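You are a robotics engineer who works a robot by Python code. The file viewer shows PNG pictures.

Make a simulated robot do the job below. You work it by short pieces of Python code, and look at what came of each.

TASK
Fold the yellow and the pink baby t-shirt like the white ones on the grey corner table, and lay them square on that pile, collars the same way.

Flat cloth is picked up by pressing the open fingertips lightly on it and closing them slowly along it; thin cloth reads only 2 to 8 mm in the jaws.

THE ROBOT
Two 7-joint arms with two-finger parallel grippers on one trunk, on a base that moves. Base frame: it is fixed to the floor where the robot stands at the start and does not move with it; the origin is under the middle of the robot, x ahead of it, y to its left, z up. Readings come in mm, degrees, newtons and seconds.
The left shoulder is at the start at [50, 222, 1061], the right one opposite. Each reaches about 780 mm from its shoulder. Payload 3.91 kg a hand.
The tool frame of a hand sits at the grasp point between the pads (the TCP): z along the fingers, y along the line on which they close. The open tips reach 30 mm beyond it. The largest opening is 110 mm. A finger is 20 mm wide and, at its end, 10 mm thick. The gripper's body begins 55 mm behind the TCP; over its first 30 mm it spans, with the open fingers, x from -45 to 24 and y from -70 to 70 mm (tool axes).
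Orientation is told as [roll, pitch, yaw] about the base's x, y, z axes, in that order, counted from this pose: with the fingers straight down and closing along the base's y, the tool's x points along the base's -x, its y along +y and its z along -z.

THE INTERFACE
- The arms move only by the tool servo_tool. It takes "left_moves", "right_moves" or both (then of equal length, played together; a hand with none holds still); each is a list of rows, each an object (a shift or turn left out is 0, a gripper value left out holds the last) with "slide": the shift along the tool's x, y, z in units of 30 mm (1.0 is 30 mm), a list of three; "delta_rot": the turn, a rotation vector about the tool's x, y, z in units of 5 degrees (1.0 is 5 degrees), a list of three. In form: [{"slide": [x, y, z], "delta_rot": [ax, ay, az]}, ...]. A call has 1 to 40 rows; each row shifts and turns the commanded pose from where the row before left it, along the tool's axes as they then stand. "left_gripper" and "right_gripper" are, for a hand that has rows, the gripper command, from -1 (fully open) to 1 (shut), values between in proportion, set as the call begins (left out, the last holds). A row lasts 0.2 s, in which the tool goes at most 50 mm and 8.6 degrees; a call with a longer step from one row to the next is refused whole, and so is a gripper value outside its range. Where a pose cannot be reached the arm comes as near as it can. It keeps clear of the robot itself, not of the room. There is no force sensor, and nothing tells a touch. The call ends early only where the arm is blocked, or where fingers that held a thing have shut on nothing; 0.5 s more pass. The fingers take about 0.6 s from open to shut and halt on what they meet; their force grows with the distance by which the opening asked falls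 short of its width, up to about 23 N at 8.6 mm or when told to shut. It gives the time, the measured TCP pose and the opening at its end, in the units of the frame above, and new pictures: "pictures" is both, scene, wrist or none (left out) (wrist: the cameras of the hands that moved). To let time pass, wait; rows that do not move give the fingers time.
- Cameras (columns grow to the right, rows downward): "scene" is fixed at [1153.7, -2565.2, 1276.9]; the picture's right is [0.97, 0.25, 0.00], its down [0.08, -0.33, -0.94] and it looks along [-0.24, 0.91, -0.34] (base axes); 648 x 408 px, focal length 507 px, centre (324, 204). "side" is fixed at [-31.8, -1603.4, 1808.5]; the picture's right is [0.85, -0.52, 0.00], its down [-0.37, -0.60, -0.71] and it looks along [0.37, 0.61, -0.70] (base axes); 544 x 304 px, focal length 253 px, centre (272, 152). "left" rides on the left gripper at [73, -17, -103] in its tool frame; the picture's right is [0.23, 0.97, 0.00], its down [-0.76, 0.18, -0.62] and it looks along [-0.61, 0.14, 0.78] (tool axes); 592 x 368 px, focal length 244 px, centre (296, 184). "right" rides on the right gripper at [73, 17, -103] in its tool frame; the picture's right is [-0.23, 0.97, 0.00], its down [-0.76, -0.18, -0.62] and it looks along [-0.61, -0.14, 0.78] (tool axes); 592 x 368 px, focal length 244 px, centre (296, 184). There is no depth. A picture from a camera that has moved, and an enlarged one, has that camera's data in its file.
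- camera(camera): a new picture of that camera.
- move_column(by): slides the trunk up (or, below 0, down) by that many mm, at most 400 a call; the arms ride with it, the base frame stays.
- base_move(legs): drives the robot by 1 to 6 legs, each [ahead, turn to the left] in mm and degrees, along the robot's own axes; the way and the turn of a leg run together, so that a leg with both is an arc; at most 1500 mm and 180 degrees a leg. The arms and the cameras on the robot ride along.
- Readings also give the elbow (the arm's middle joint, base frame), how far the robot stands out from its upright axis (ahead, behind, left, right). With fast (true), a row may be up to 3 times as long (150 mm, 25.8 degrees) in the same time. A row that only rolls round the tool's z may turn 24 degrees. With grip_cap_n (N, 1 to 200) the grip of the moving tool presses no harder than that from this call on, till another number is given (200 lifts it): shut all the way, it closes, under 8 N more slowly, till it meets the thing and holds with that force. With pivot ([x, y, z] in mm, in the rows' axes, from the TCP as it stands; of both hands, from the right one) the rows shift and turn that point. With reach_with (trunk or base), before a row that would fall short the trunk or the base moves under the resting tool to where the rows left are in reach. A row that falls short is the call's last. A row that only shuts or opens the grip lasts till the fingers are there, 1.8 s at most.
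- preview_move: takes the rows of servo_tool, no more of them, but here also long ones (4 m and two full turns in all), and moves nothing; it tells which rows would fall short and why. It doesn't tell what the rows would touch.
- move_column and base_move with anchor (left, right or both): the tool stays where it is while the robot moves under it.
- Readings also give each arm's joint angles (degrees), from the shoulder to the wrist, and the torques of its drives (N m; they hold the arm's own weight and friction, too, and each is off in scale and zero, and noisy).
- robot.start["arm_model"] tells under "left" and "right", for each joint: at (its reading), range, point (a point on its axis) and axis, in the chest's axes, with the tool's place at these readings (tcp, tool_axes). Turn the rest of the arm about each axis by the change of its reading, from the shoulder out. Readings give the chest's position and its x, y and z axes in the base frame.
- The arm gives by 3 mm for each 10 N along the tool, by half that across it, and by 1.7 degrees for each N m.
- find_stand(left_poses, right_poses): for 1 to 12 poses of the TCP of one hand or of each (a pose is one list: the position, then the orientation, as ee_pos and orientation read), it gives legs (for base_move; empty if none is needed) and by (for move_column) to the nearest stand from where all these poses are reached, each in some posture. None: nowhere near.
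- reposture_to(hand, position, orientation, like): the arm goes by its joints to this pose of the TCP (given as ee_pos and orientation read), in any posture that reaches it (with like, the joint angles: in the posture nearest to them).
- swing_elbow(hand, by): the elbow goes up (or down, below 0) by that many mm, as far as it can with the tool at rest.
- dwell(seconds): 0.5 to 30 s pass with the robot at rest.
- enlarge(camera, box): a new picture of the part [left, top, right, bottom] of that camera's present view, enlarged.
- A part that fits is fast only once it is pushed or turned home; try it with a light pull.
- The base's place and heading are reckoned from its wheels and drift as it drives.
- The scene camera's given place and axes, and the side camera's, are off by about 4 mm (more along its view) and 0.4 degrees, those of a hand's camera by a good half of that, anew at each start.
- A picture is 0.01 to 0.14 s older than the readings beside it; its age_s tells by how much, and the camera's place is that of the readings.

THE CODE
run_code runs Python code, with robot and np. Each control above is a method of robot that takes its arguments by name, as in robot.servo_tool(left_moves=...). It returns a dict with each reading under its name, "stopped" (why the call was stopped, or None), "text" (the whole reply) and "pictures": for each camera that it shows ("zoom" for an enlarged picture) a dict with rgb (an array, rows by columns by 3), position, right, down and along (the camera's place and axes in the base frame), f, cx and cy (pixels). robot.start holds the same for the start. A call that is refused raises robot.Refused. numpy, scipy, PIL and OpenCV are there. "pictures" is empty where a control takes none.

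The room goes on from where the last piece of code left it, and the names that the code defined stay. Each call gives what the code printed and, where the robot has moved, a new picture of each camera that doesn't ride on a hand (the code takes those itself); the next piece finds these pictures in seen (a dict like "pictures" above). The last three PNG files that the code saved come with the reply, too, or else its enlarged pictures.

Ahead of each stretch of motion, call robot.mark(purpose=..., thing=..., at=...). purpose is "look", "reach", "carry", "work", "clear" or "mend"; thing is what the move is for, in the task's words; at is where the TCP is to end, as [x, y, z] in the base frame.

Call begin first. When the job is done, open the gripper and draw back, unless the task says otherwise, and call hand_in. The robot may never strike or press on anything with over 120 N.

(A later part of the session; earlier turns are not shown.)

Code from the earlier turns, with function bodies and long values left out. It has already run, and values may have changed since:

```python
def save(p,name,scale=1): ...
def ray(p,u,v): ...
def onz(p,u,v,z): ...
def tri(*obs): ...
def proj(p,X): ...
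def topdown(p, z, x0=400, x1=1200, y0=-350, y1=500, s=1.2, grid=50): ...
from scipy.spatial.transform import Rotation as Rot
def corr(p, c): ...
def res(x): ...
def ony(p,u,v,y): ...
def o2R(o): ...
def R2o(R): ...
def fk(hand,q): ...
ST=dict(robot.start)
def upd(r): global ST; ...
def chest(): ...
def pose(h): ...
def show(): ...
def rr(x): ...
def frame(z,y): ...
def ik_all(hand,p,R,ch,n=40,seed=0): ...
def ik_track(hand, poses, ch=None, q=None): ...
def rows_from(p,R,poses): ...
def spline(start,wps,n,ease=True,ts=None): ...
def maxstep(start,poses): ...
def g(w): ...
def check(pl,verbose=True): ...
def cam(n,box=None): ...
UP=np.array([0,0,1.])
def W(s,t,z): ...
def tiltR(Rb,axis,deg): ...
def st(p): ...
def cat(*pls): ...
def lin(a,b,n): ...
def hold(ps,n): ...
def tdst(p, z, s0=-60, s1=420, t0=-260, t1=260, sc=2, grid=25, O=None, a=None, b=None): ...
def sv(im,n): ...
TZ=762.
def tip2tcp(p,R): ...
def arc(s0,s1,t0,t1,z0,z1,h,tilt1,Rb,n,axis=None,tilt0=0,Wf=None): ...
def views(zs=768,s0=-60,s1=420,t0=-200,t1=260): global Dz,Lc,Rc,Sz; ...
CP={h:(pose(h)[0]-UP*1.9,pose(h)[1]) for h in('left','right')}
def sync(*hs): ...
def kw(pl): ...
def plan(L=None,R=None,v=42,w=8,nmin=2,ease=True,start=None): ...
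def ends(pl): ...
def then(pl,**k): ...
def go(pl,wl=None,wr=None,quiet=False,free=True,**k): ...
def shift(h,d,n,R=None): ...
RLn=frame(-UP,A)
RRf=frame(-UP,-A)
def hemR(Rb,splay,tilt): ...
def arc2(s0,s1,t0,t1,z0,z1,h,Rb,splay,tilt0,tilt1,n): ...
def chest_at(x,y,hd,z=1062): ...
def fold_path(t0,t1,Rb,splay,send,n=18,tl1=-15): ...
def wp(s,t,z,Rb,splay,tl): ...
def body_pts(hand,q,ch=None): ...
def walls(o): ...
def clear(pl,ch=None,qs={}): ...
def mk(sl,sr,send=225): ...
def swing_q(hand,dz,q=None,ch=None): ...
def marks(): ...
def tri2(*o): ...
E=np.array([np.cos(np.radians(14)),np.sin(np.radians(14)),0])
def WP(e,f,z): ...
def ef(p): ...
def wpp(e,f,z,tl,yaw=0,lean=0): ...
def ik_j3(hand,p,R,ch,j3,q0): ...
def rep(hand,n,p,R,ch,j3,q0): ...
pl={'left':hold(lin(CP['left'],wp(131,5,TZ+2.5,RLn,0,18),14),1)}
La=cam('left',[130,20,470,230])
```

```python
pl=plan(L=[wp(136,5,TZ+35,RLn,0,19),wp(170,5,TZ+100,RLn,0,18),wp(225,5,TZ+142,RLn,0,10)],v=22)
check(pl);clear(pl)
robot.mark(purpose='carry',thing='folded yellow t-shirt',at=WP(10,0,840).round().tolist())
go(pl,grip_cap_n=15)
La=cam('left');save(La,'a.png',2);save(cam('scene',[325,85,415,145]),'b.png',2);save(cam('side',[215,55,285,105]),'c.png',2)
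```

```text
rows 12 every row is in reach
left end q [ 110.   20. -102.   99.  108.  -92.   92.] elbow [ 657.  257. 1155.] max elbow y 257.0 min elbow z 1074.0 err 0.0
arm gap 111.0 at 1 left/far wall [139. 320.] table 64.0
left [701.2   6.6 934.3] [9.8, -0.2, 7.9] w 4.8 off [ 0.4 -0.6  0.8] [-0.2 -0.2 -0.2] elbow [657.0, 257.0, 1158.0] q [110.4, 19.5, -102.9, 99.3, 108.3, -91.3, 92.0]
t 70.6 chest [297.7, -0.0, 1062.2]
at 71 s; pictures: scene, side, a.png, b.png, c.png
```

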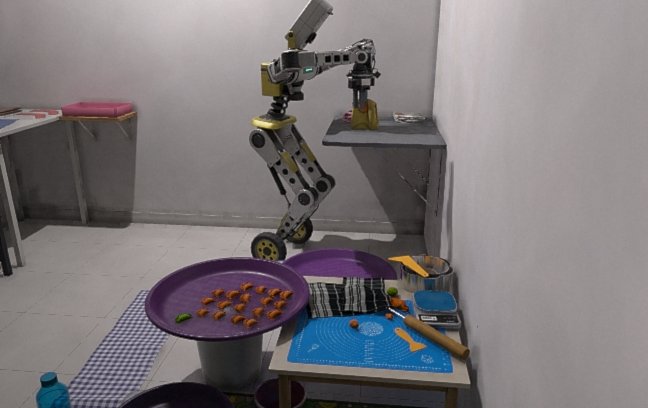

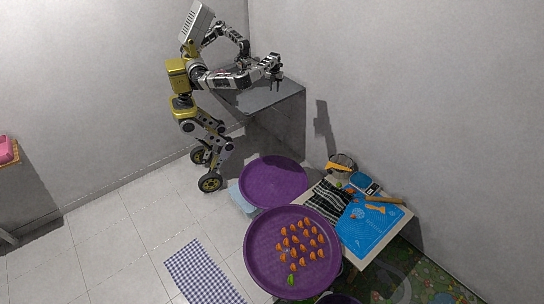

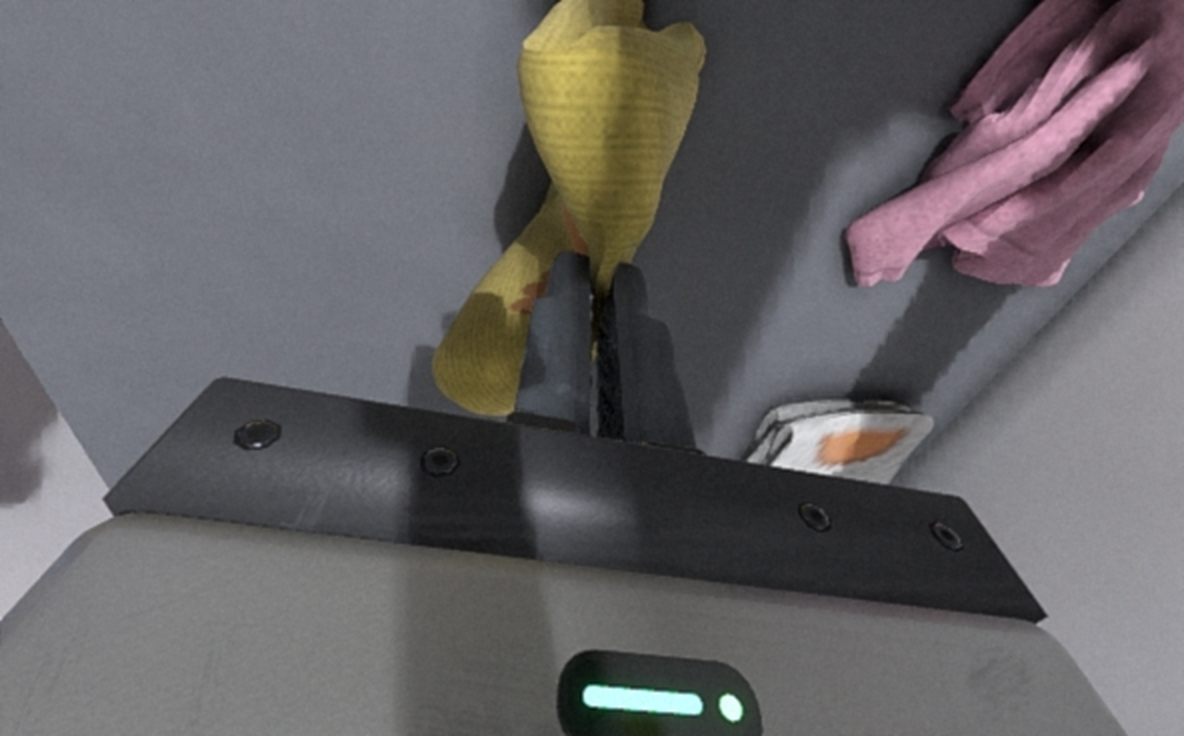

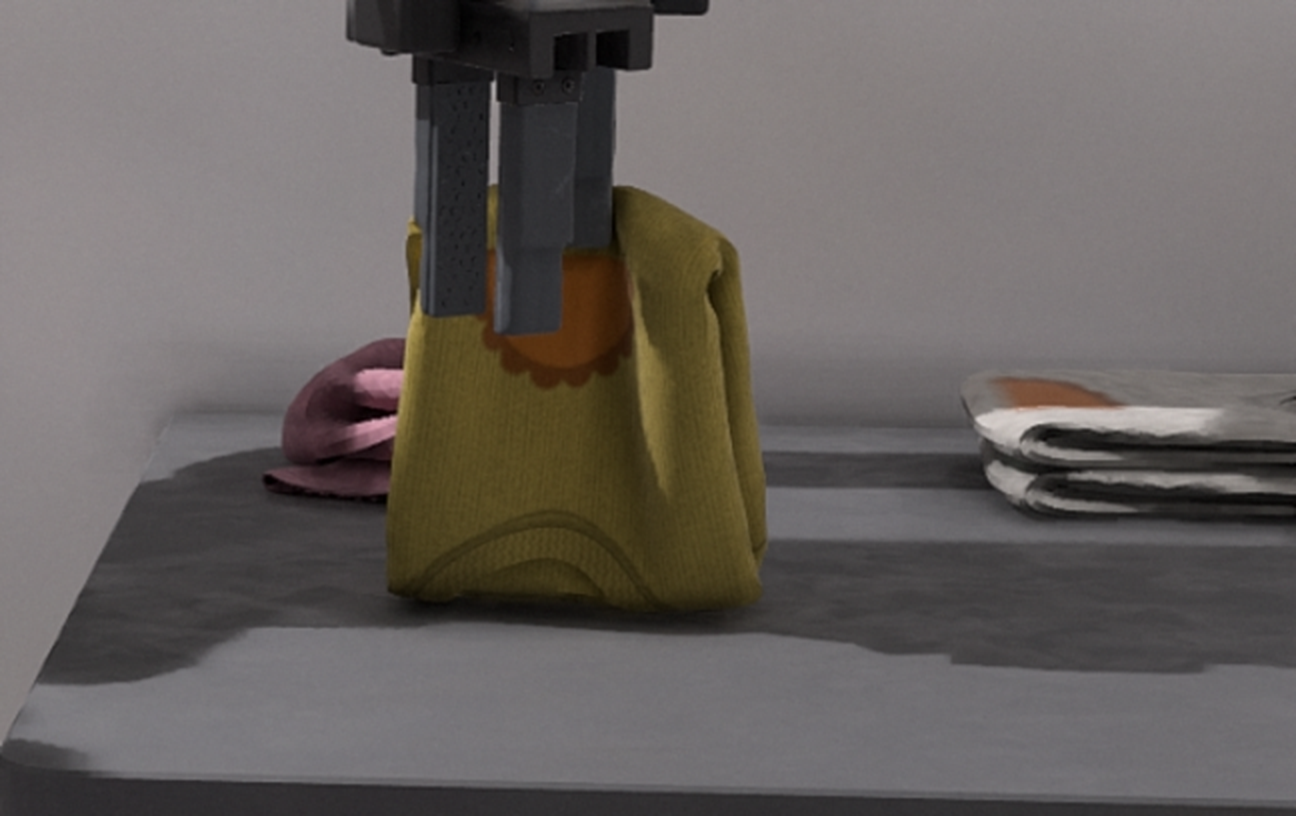

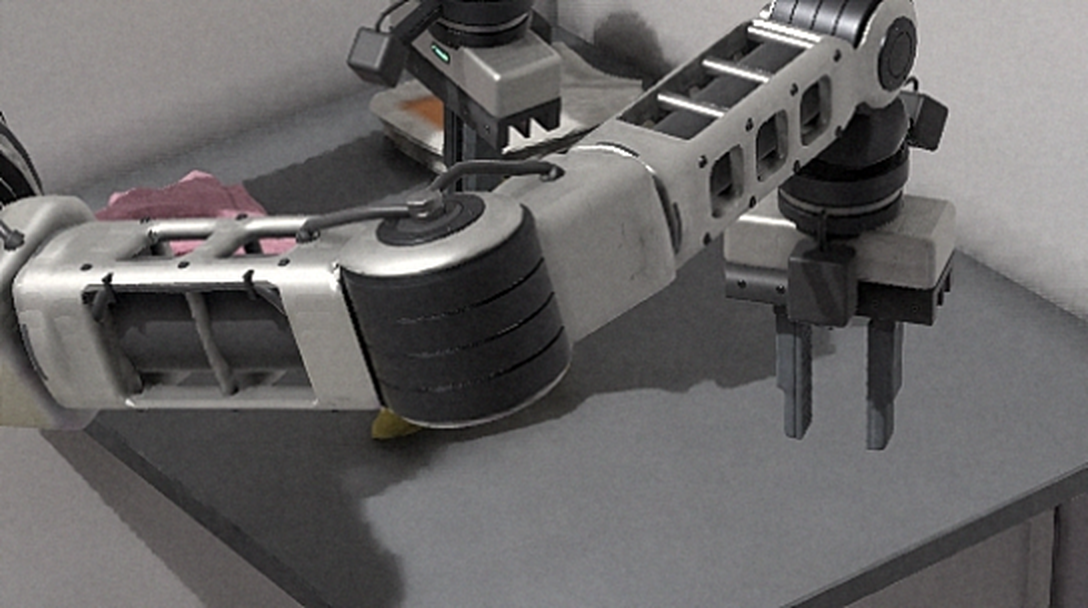

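```python
for dz in (90,130,170):
    ch=(chest()[0]+UP*dz,chest()[1]);c0=(CP['left'][0]+UP*dz,CP['left'][1])
    Rm=wpp(0,0,0,35)[1];M=(tip2tcp([830,90,975],Rm),Rm)
    ps=spline(c0,[M],14);o=ik_track('left',ps,ch)
    print('dz',dz,'M',o[-1][0].round(),o[-1][1].round(),'wall',min(walls(body_pts('left',x[0],ch))[0] for x in o).round())
    q=o[-1][0]
    for j3 in (-80,-60,-40,-20,0,15):
        q=rep('left','swing',*M,ch,j3,q)
    for j3 in(-5,15):
        q=ik_j3('left',*M,ch,j3,q)[0]
        ps=spline(M,[wpp(90,-80,975,35),wpp(125,0,965,35)],8);ps+=spline(ps[-1],[wpp(100,0,920,38),wpp(55,0,860,42),wpp(30,0,818,45)],8)
        o=ik_track('left',ps,ch,q)
        for x in (o[7],o[-1]): b=body_pts('left',x[0],ch);print('      then',x[0].round(),x[1].round(),round(x[2]),np.round(walls(b)),round((b[:16,2]-b[:16,3]).min()))
```

```text
dz 90 M [  69.   33.  -64.  111.   41. -108.  172.] [ 640.  326. 1066.] wall 55.0
    swing err 21 [  77   36  -74  109   48 -101  172] elbow [ 644.  337. 1103.] walls [ 58. 229.] lowest 1043
    swing err 0 [  65   31  -60  111   38 -110  169] elbow [ 638.  320. 1052.] walls [ 74. 238.] lowest 992
    swing err 9 [  51   23  -42  112   22 -115  154] elbow [616. 285. 988.] walls [105. 236.] lowest 928
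    swing err 11 [  34   -7  -17  112  -22 -115  116] elbow [551. 146. 919.] walls [142. 240.] lowest 859
    swing err 9 [  33  -23   -4  111  -37 -110   99] elbow [526.  74. 934.] walls [142. 235.] lowest 874
    swing err 35 [  35  -23    0  110  -35 -110   97] elbow [533.  74. 939.] walls [142. 226.] lowest 879
      then [ 47.   6.  26.  88. -12. -98.  79.] [610. 221. 966.] 0 [101.  97.] 906
      then [ 12.  -8.  31. 110.  -4. -72.  76.] [453. 171. 867.] 0 [112. 202.] 807
      then [ 48.   5.  27.  88. -13. -98.  78.] [611. 219. 966.] 0 [101.  97.] 906
      then [ 13.  -9.  32. 110.  -4. -72.  76.] [454. 168. 867.] 0 [112. 202.] 807
dz 130 M [  63.   33.  -65.  111.   35. -104.  172.] [ 630.  328. 1081.] wall 54.0
    swing err 21 [ 70  36 -73 109  42 -99 172] elbow [ 637.  337. 1113.] walls [ 57. 230.] lowest 1053
    swing err 0 [  59   31  -60  111   32 -106  169] elbow [ 625.  321. 1065.] walls [ 71. 238.] lowest 1005
    swing err 0 [  43   20  -40  111   13 -113  150] elbow [595. 272. 996.] walls [115. 238.] lowest 936
    swing err 0 [  31   -2  -20  111  -15 -113  123] elbow [544. 175. 947.] walls [142. 238.] lowest 887
    swing err 9 [  27  -23   -4  111  -36 -103  101] elbow [502.  78. 957.] walls [142. 235.] lowest 897
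    swing err 35 [  28  -23    0  110  -33 -104   98] elbow [509.  78. 961.] walls [142. 226.] lowest 901
      then [ 42.   6.  26.  88. -10. -93.  80.] [593. 224. 986.] 0 [101.  97.] 926
      then [  9.  -7.  30. 104.  -2. -64.  78.] [436. 178. 902.] 0 [112. 202.] 842
      then [ 43.   5.  27.  88. -10. -93.  80.] [594. 221. 987.] 0 [101.  97.] 927
      then [  9.  -8.  31. 104.  -3. -64.  77.] [438. 175. 903.] 0 [112. 202.] 843
dz 170 M [  57.   33.  -66.  109.   30. -100.  172.] [ 619.  328. 1099.] wall 54.0
    swing err 20 [ 64  35 -73 108  36 -96 172] elbow [ 628.  335. 1126.] walls [ 57. 231.] lowest 1066
    swing err 0 [  53   31  -60  109   26 -102  168] elbow [ 611.  321. 1080.] walls [ 69. 238.] lowest 1020
    swing err 0 [  38   19  -40  109    9 -108  150] elbow [ 574.  274. 1016.] walls [110. 238.] lowest 956
    swing err 0 [  26   -1  -20  109  -16 -106  124] elbow [520. 180. 972.] walls [142. 238.] lowest 912
    swing err 8 [ 21 -23  -3 109 -35 -96 102] elbow [478.  81. 985.] walls [142. 236.] lowest 925
    swing err 34 [ 23 -23   0 109 -32 -97 100] elbow [485.  81. 987.] walls [142. 227.] lowest 927
      then [ 37.   7.  25.  86.  -7. -87.  83.] [ 575.  230. 1009.] 0 [101.  97.] 949
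      then [  6.  -5.  29.  98.  -1. -56.  81.] [424. 190. 938.] 0 [112. 202.] 878
      then [ 38.   6.  27.  86.  -8. -87.  81.] [ 577.  224. 1010.] 0 [101.  97.] 950
      then [  7.  -6.  30.  98.  -1. -56.  79.] [427. 183. 939.] 0 [112. 202.] 879
at 71 s; pictures: none, as the robot has not moved
```

```python
upd(robot.move_column(by=120));sync();print(ST['chest position'],pose('left')[0],ST['stopped'])
Rm=wpp(0,0,0,33,-12)[1];M=(tip2tcp([830,80,995],Rm),Rm)
pl=plan(L=[M],v=30,w=7.5)
check(pl);clear(pl)
```

```text
[297.8, 0.0, 1182.7] [ 700.5    6.7 1053.2] None
rows 16 every row is in reach
left end q [ 87.  40. -87. 112.  55. -87. 172.] elbow [ 640.  356. 1170.] max elbow y 356.0 min elbow z 1170.0 err 0.0
arm gap 215.0 at 0 left/far wall [ 39. 236.] table 261.0
at 74 s; pictures: scene, side
```

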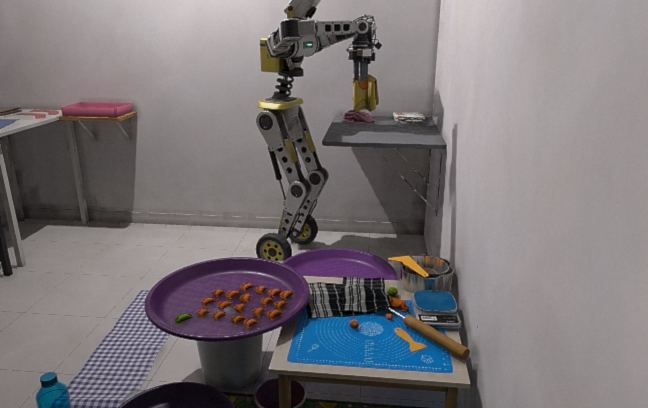

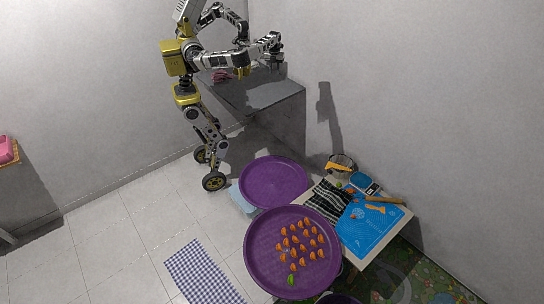

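```python
M=(tip2tcp([850,70,995],Rm),Rm)
pl=plan(L=[M],v=30,w=7.5);check(pl);clear(pl)
go(pl)
for dz in(-140,-170,-200):
    q=swing_q('left',dz);print(dz,q.round(),(chest()[1]@fk('left',q)[2][3]+chest()[0]).round())
La=cam('left');save(La,'a.png',2);save(cam('scene',[335,60,445,140]),'b.png',2)
```

```text
rows 16 every row is in reach
left end q [ 92.  37. -93. 107.  58. -82. 172.] elbow [ 647.  342. 1190.] max elbow y 342.0 min elbow z 1190.0 err 0.0
arm gap 215.0 at 0 left/far wall [ 53. 217.] table 261.0
left [ 832.9   70.2 1019.1] [-33.0, 0.2, 92.3] w 4.4 off [-0.8  0.8 -1.1] [-0.2 -0.   0.3] elbow [646.0, 342.0, 1192.0] q [93.1, 37.3, -94.1, 106.6, 59.1, -81.7, 172.6]
t 78.6 chest [297.0, 0.2, 1179.3]
-140 [  59.   28.  -51.  107.   35. -105.  152.] [ 630.  306. 1052.]
-170 [  53.   23.  -42.  107.   27. -109.  144.] [ 620.  283. 1022.]
-200 [  46.   15.  -33.  107.   17. -113.  135.] [606. 249. 992.]
at 79 s; pictures: scene, side, a.png, b.png
```

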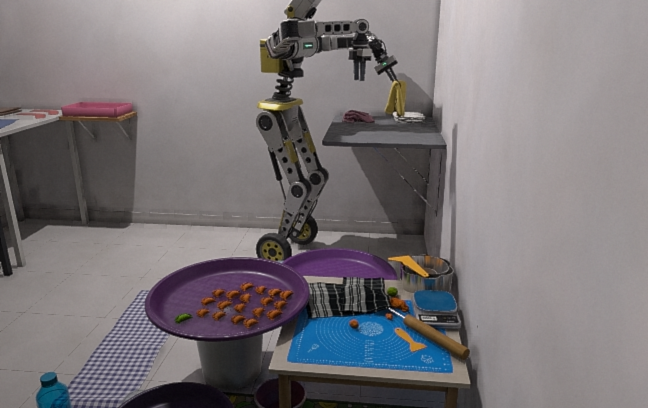

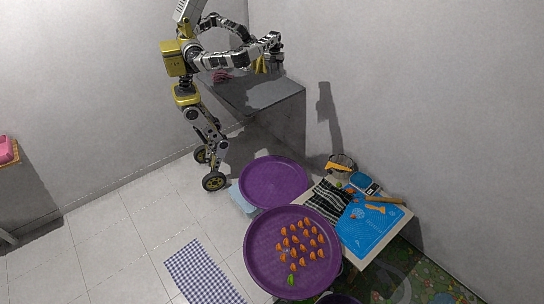

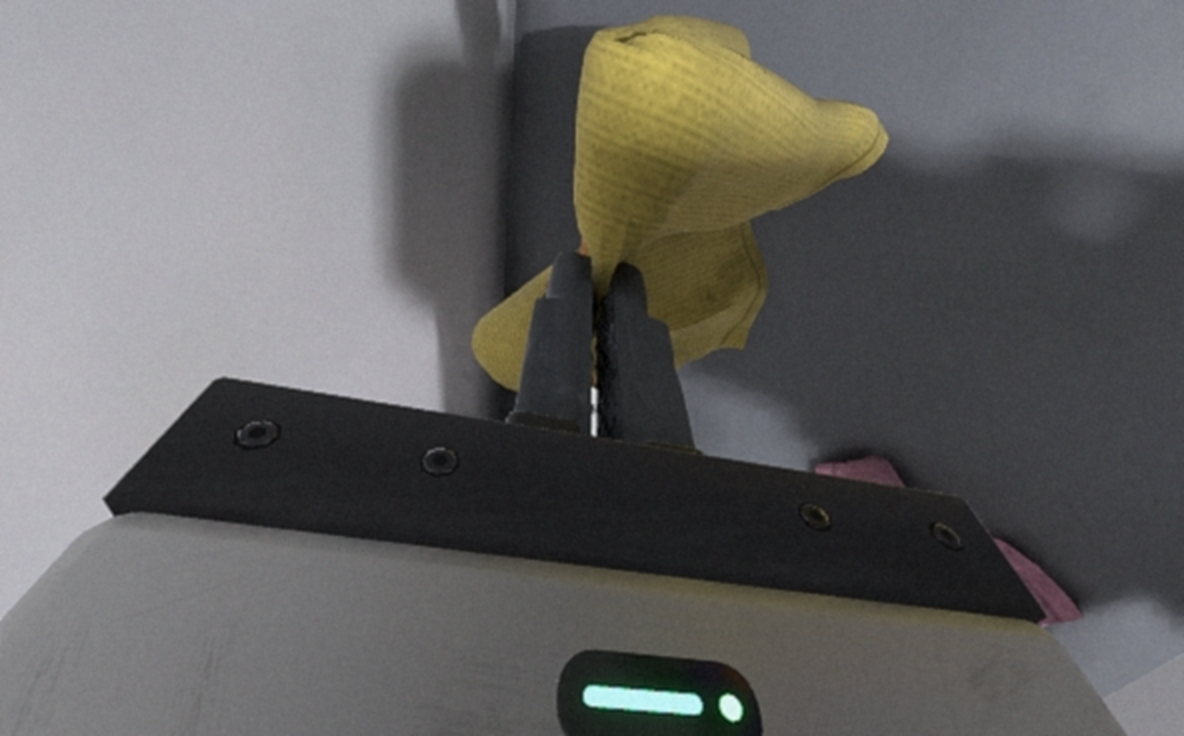

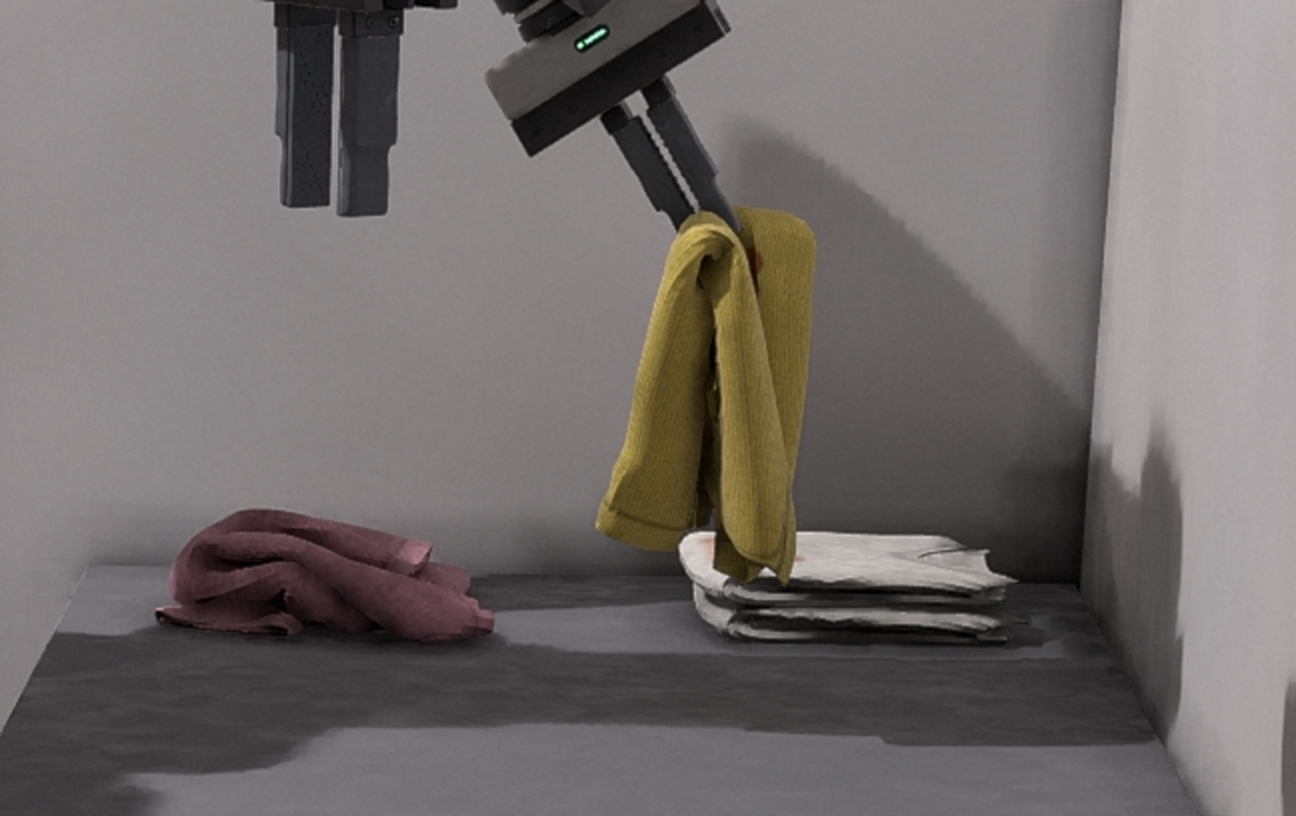

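```python
upd(robot.swing_elbow(hand='left',by=-195));sync();print(ST['stopped'],ST['left_joint angles'],ST['left_elbow'],pose('left')[0],ST['left_orientation'],ST['left_width'])
Sa=cam('scene',[370,70,420,125]);Da=cam('side',[244,48,276,80]);La=cam('left')
save(Sa,'a.png',2);save(Da,'b.png',2.5);save(La,'c.png',2)
```

```text
None [46.9, 15.3, -33.3, 106.4, 17.2, -112.4, 135.0] [608.0, 250.0, 995.0] [ 833.8   69.7 1020.3] [-32.8, 0.1, 92.2] 4.4
at 83 s; pictures: scene, side, a.png, b.png, c.png
```

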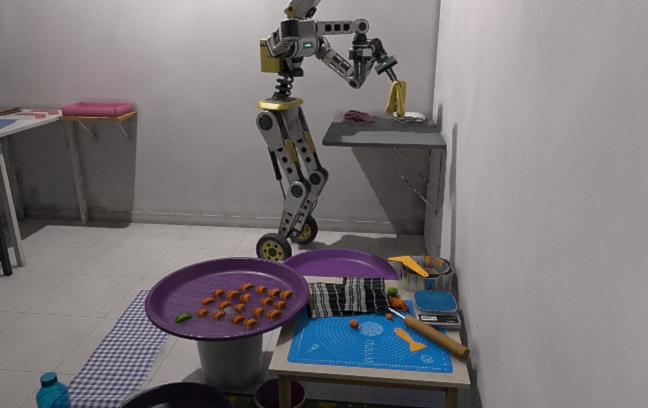

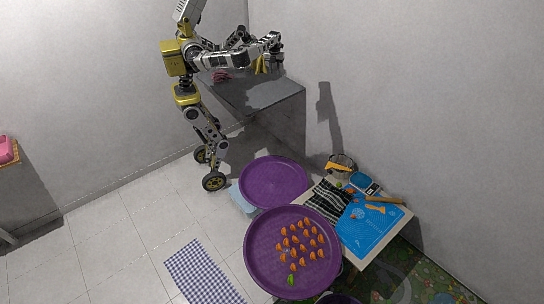

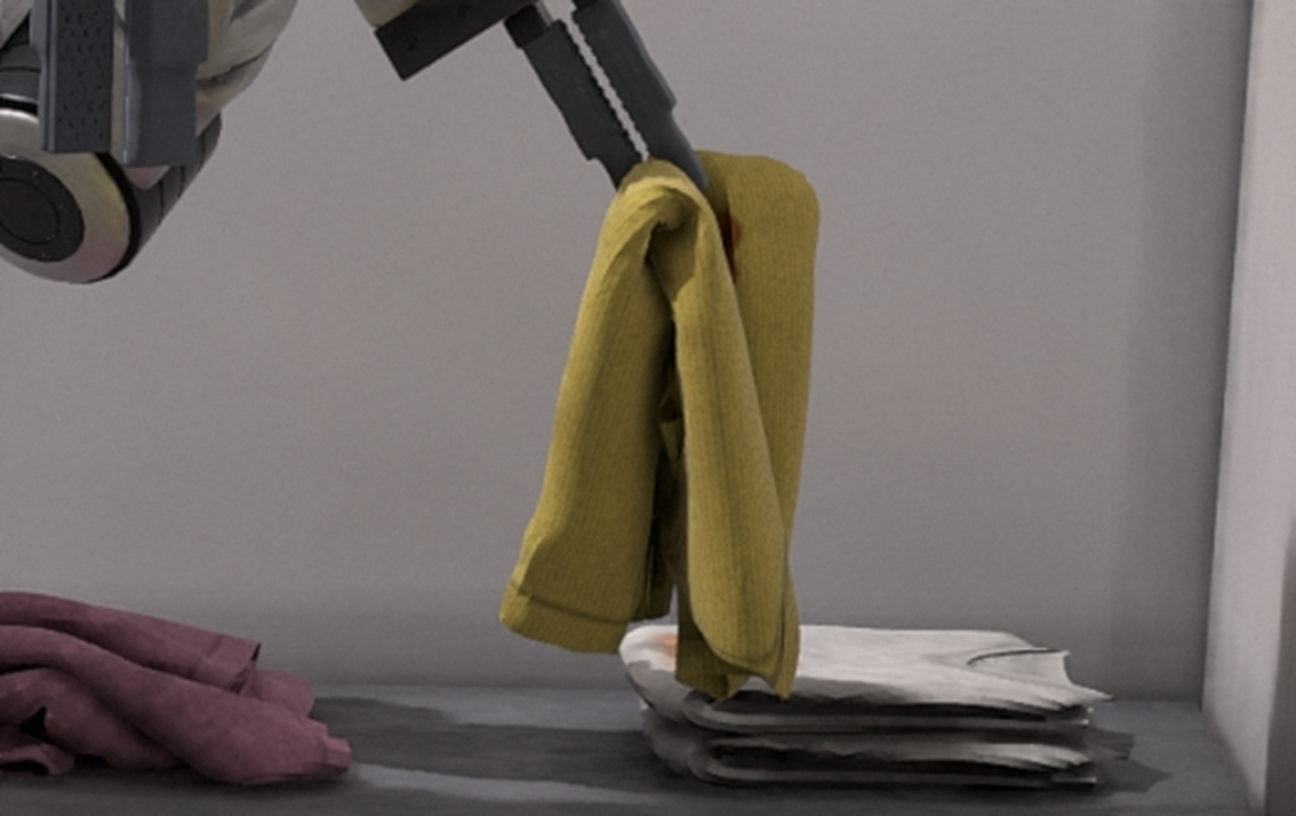

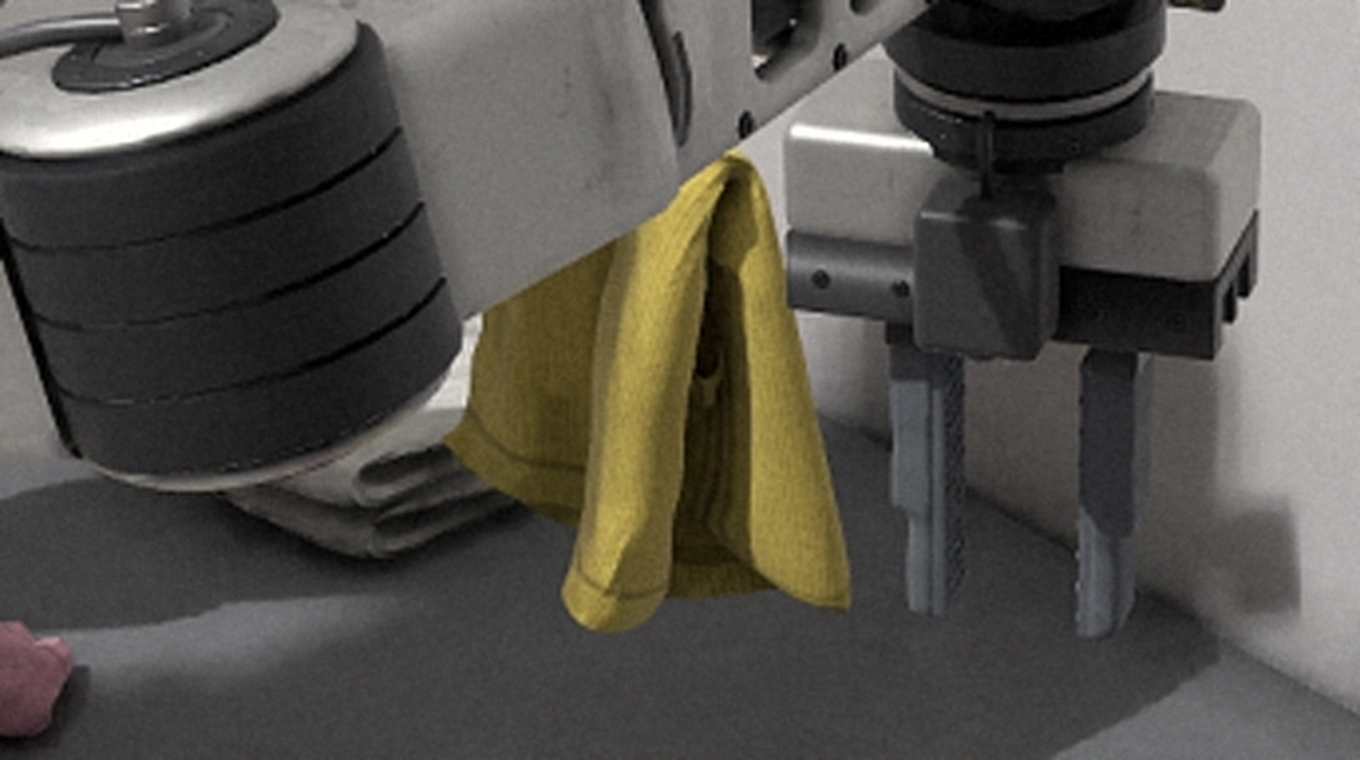

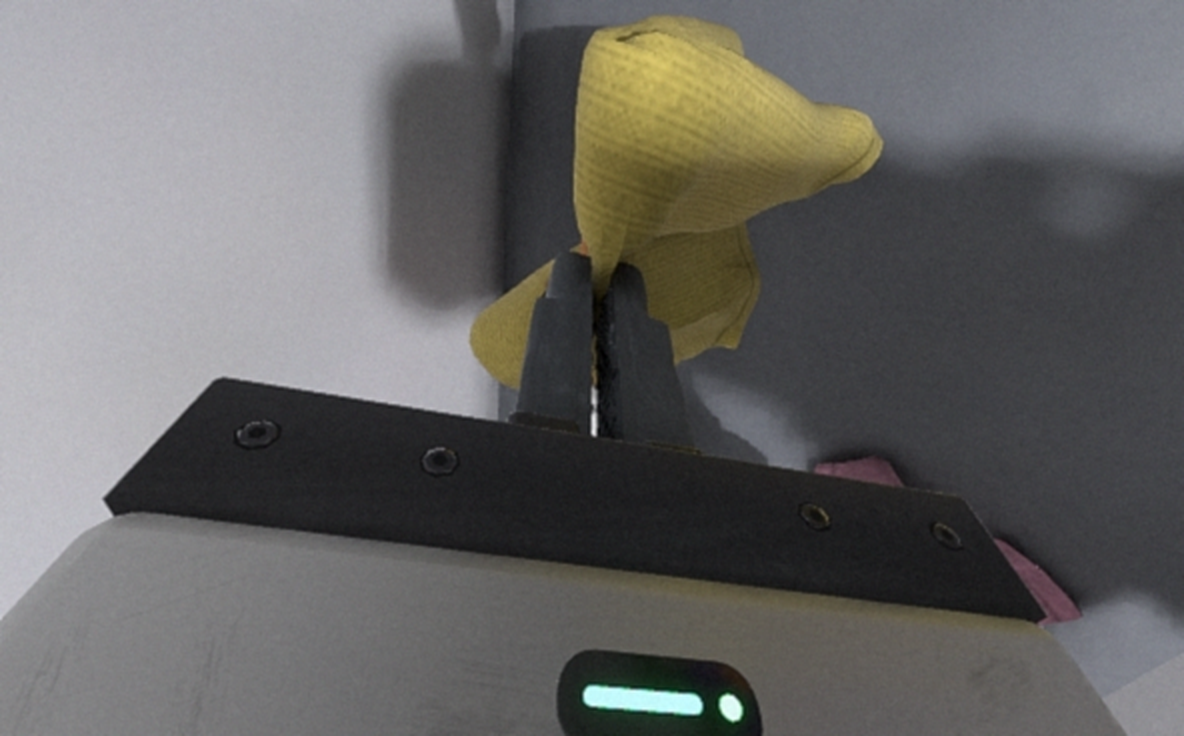

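```python
tip=pose('left')[0]+30*pose('left')[1][:,2];print(tip)
E2=Rot.from_euler('z',-12,degrees=True).apply(E);F2=np.cross(UP,E2)
def rel(X): d=X[0]-tip;return np.array([d@E2,d@F2,d[2]]).round(),X[1]
print('hem right',rel(tri((Sa,560/2,645/2),(Da,612/2.5,630/2.5))),rel(tri((Sa,502/2,622/2),(La,882/2,150/2))))
print('collar right',rel(tri((Sa,787/2,698/2),(Da,848/2.5,610/2.5))))
print('hem left',rel(tri((Da,443/2.5,438/2.5),(La,738/2,348/2))))
print('nose right',rel(tri((Sa,668/2,205/2),(Da,733/2.5,175/2.5),(La,625/2,38/2))))
print('nose left',rel(tri((Sa,815/2,205/2),(La,472/2,345/2))))
pl=plan(L=[wpp(120,-130,992,36,-5),wpp(180,-25,985,40),wpp(188,0,975,42)],v=36)
check(pl);clear(pl)
p2=then(pl,L=[wpp(185,0,945,43),wpp(130,0,905,45),wpp(65,0,865,48),wpp(28,0,822,50)],v=25);check(p2);clear(p2)
```

```text
[850.0409573   70.27987024 995.0830403 ]
hem right (array([ -26.,  -39., -145.]), [1.7, 1.7]) (array([ -46.,  -46., -135.]), [2.2, 2.2])
collar right (array([  55.,  -56., -155.]), [0.4, 0.4])
hem left (array([ -35.,   58., -116.]), [1.5, 1.5])
nose right (array([  7., -65.,   8.]), [0.3, 1.4, 1.3])
nose left (array([48., 52., -2.]), [0.1, 0.1])
rows 12 every row is in reach
left end q [ 47.  38. -16.  74.  25. -76. 112.] elbow [ 586.  367. 1032.] max elbow y 367.0 min elbow z 997.0 err 0.0
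arm gap 299.0 at 0 left/far wall [20. 44.] table 175.0
rows 25 every row is in reach
left end q [ -4.  39.  -6. 108.   4. -58. 136.] elbow [408. 395. 946.] max elbow y 400.0 min elbow z 946.0 err 0.0
arm gap 299.0 at 0 left/far wall [-34.  44.] table 57.0
at 83 s; pictures: scene, side
```

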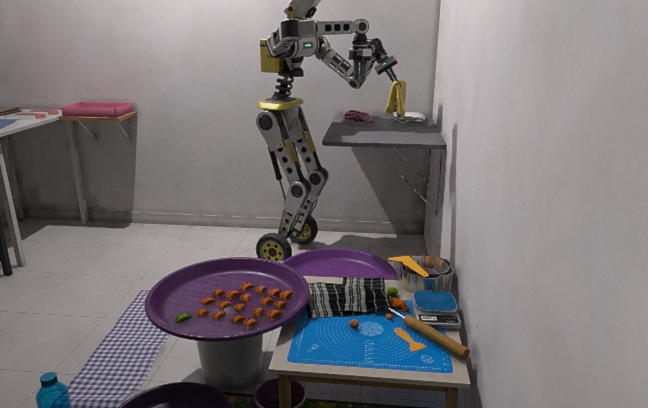

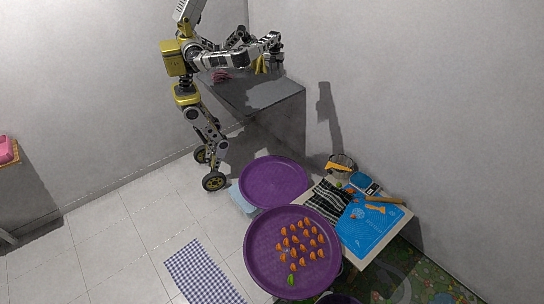

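```python
for mid in (wpp(130,-100,985,44,-3),wpp(150,-60,980,44,0)):
    pl=plan(L=[mid],v=36);o=ik_track('left',pl['left']);q=o[-1][0];print('mid',q.round(),o[-1][1].round(),np.round(walls(body_pts('left',q))))
    for j3 in(-10,0,10,20):
        q=rep('left','',*mid,chest(),j3,q)
        ps=spline(mid,[wpp(178,0,972,44)],5);ps+=spline(ps[-1],[wpp(175,0,945,44),wpp(130,0,905,46),wpp(65,0,865,48),wpp(15,0,822,50)],12)
        o=ik_track('left',ps,None,q);print('        worst wall',min(walls(body_pts('left',x[0]))[0] for x in o).round(),o[-1][0].round(),o[-1][1].round())
```

```text
mid [ 43.  33. -21.  91.  19. -85. 124.] [ 584.  342. 1008.] [45. 92.]
     err 0 [ 40  24 -10  91  10 -87 114] elbow [583. 302. 984.] walls [84. 92.] lowest 924
        worst wall 18.0 [ -6.  24.   5. 110.   3. -59. 120.] [385. 338. 910.]
     err 0 [ 39  14   0  91   1 -88 105] elbow [584. 258. 970.] walls [128.  92.] lowest 910
        worst wall 76.0 [ -4.  12.  14. 110.   1. -60. 104.] [385. 277. 890.]
     err 0 [ 40   4  10  91  -8 -88  94] elbow [585. 209. 967.] walls [142.  92.] lowest 907
        worst wall 97.0 [ -0.  -1.  23. 110.   0. -60.  89.] [396. 216. 883.]
     err 0 [ 43  -6  20  91 -17 -85  84] elbow [588. 162. 976.] walls [142.  92.] lowest 916
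        worst wall 97.0 [  5. -11.  32. 110.  -1. -60.  75.] [415. 159. 890.]
mid [ 43.  35. -19.  87.  20. -82. 122.] [ 580.  354. 1013.] [32. 76.]
     err 0 [ 41  29 -10  87  13 -84 115] elbow [582. 326. 995.] walls [60. 76.] lowest 935
        worst wall 3.0 [ -7.  28.   2. 110.   3. -59. 124.] [387. 354. 918.]
     err 0 [ 40  20   0  87   5 -85 106] elbow [585. 286. 979.] walls [99. 76.] lowest 919
        worst wall 59.0 [ -5.  15.  11. 110.   2. -60. 109.] [384. 295. 894.]
     err 0 [ 41  10  10  87  -4 -85  97] elbow [589. 242. 973.] walls [142.  76.] lowest 913
        worst wall 97.0 [ -2.   3.  20. 110.   1. -60.  94.] [391. 234. 884.]
     err 0 [ 43   1  20  87 -13 -84  87] elbow [595. 197. 977.] walls [142.  76.] lowest 917
        worst wall 97.0 [  4.  -8.  29. 110.  -0. -60.  79.] [408. 176. 887.]
at 83 s; pictures: none, as the robot has not moved
```

```python
pl=plan(L=[wpp(130,-100,985,44,-3)],v=32);go(pl)
upd(robot.swing_elbow(hand='left',by=-50));sync();print(ST['stopped'],ST['left_joint angles'],ST['left_elbow'],pose('left')[0])
pl=plan(L=[wpp(170,-25,978,44),wpp(180,0,962,44)],v=26);check(pl);clear(pl)
p2=then(pl,L=[wpp(178,0,945,44),wpp(130,0,905,46),wpp(65,0,865,48),wpp(15,0,822,50)],v=25);check(p2);clear(p2)
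```

```text
left [ 942.9  254.7 1007.7] [-44.0, 0.2, 101.0] w 4.4 off [0.3 0.2 1.1] [-0.2 -0.   0. ] elbow [584.0, 340.0, 1008.0] q [42.8, 32.3, -20.2, 91.4, 18.5, -85.0, 123.4]
t 85.3 chest [297.6, 0.0, 1182.6]
None [39.3, 16.0, -1.9, 91.4, 3.0, -88.3, 106.6] [583.0, 267.0, 973.0] [ 942.6  254.8 1007.1]
rows 6 every row is in reach
left end q [ 40.  24.   5.  78.   9. -78.  99.] elbow [583. 309. 988.] max elbow y 309.0 min elbow z 976.0 err 0.0
arm gap 324.0 at 0 left/far wall [77. 52.] table 154.0
rows 18 every row is in reach
left end q [ -5.  14.  12. 110.   2. -60. 107.] elbow [384. 290. 894.] max elbow y 309.0 min elbow z 894.0 err 0.0
arm gap 324.0 at 0 left/far wall [64. 52.] table 57.0
at 87 s; pictures: scene, side
```

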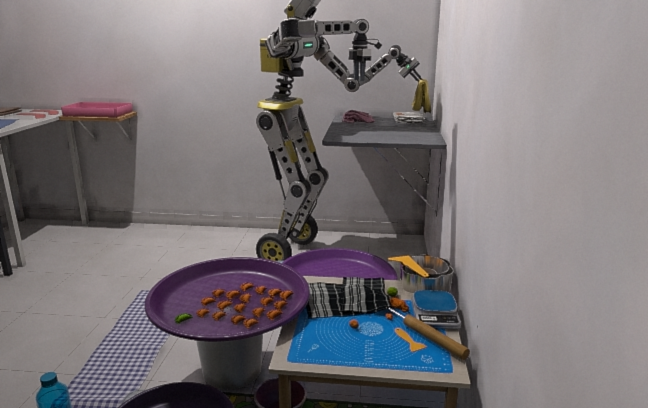

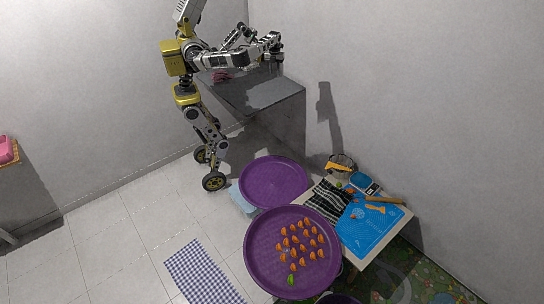

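```python
go(pl)
def pv():
    global Sa,La,Da
    Sa=cam('scene',[380,72,440,130]);La=cam('left');Da=cam('side',[230,42,276,78])
    save(Sa,'a.png',2);save(La,'b.png',2);save(Da,'c.png',1.5)
pv()
```

```text
left [966.9 362.6 984. ] [-44.4, -0.2, 104.1] w 4.4 off [-0.3 -0.   0.4] [ 0.3 -0.3  0.1] elbow [583.0, 306.0, 987.1] q [40.2, 23.4, 6.1, 78.4, 8.5, -77.4, 98.7]
t 90.8 chest [297.6, 0.1, 1182.1]
at 91 s; pictures: scene, side, a.png, b.png, c.png
```

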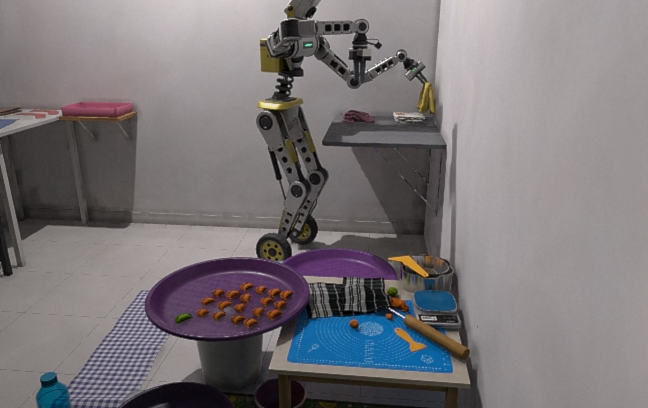

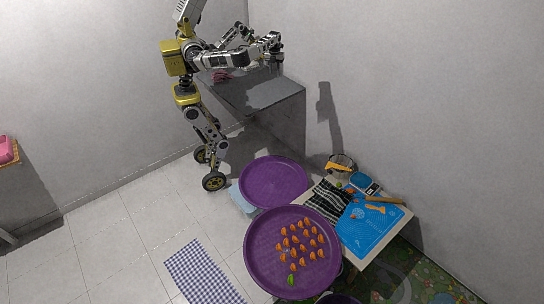

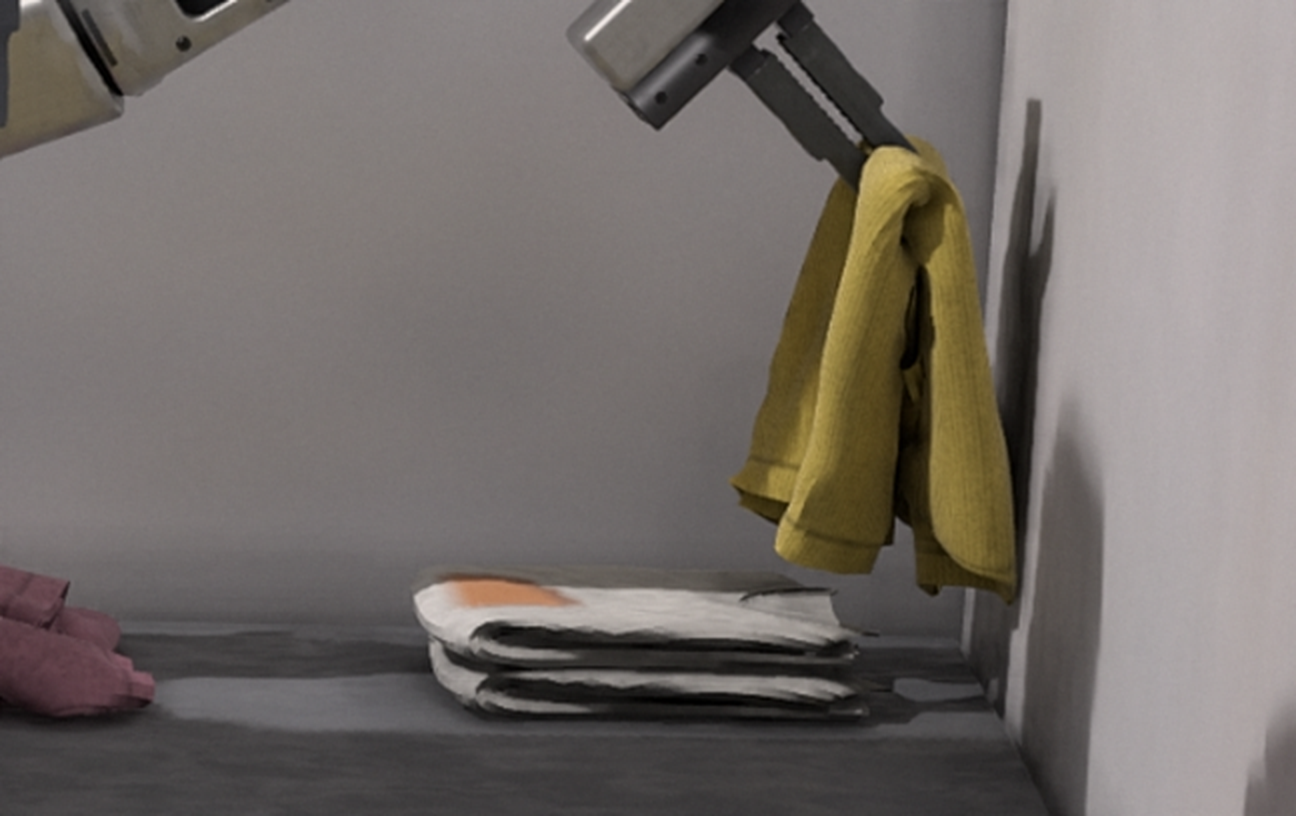

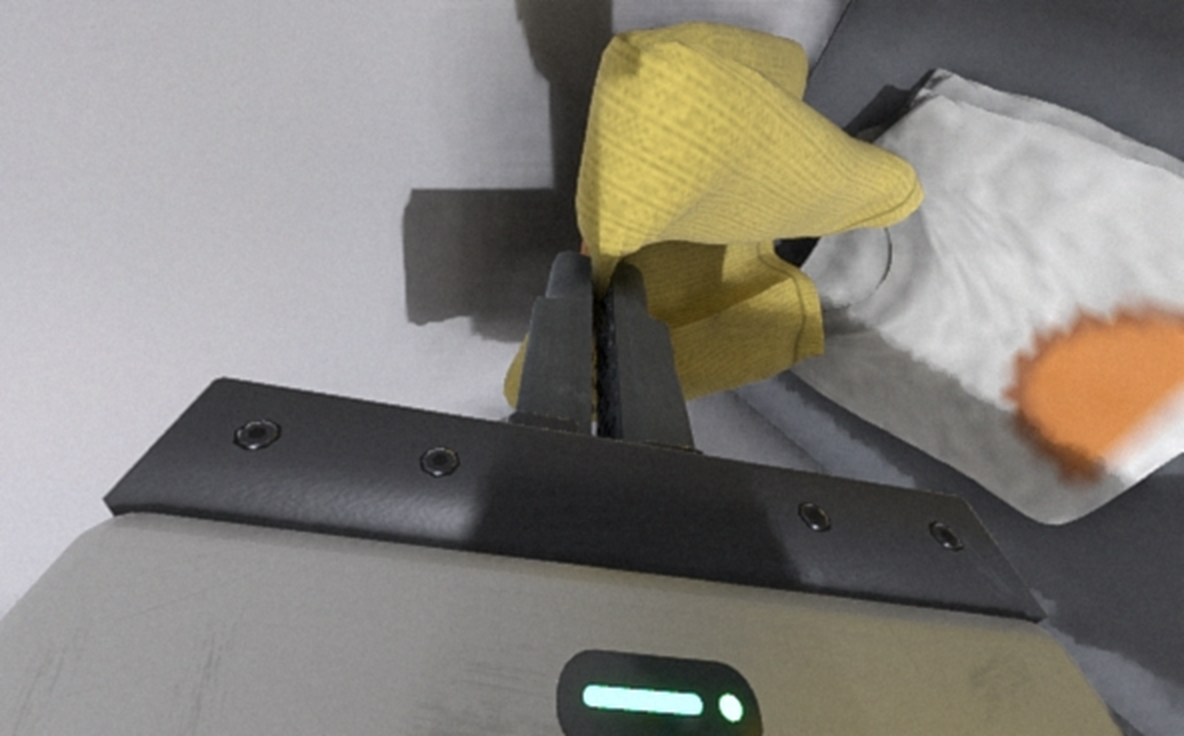

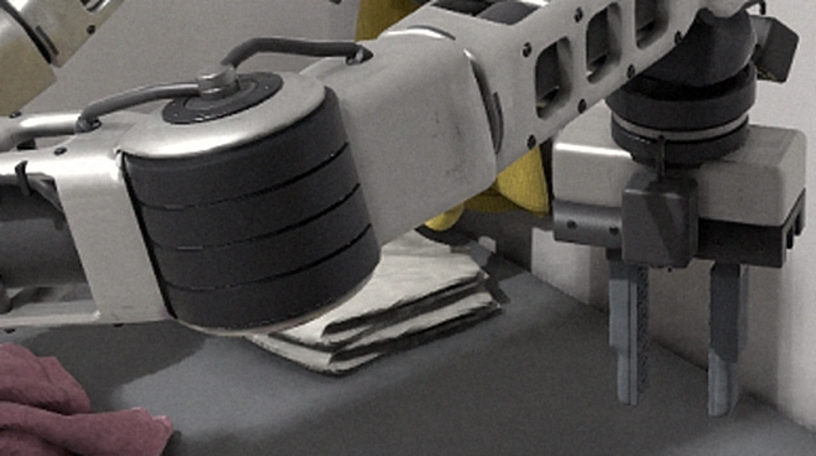

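```python
pl=plan(L=[wpp(180,0,940,44),wpp(160,0,931,45),wpp(125,0,924,46),wpp(95,0,908,47)],v=16)
check(pl);clear(pl)
go(pl);pv()
```

```text
rows 10 every row is in reach
left end q [ 18.  20.  11. 101.   7. -76. 103.] elbow [494. 305. 923.] max elbow y 307.0 min elbow z 923.0 err 0.0
arm gap 324.0 at 0 left/far wall [68. 51.] table 101.0
left [883.1 341.8 929.3] [-47.0, -0.1, 104.0] w 4.4 off [-0.5  0.   0.8] [ 0.1  0.  -0. ] elbow [493.0, 306.0, 924.0] q [17.5, 20.5, 10.6, 101.3, 7.4, -76.0, 103.1]
t 94.7 chest [297.6, 0.1, 1182.3]
at 95 s; pictures: scene, side, a.png, b.png, c.png
```

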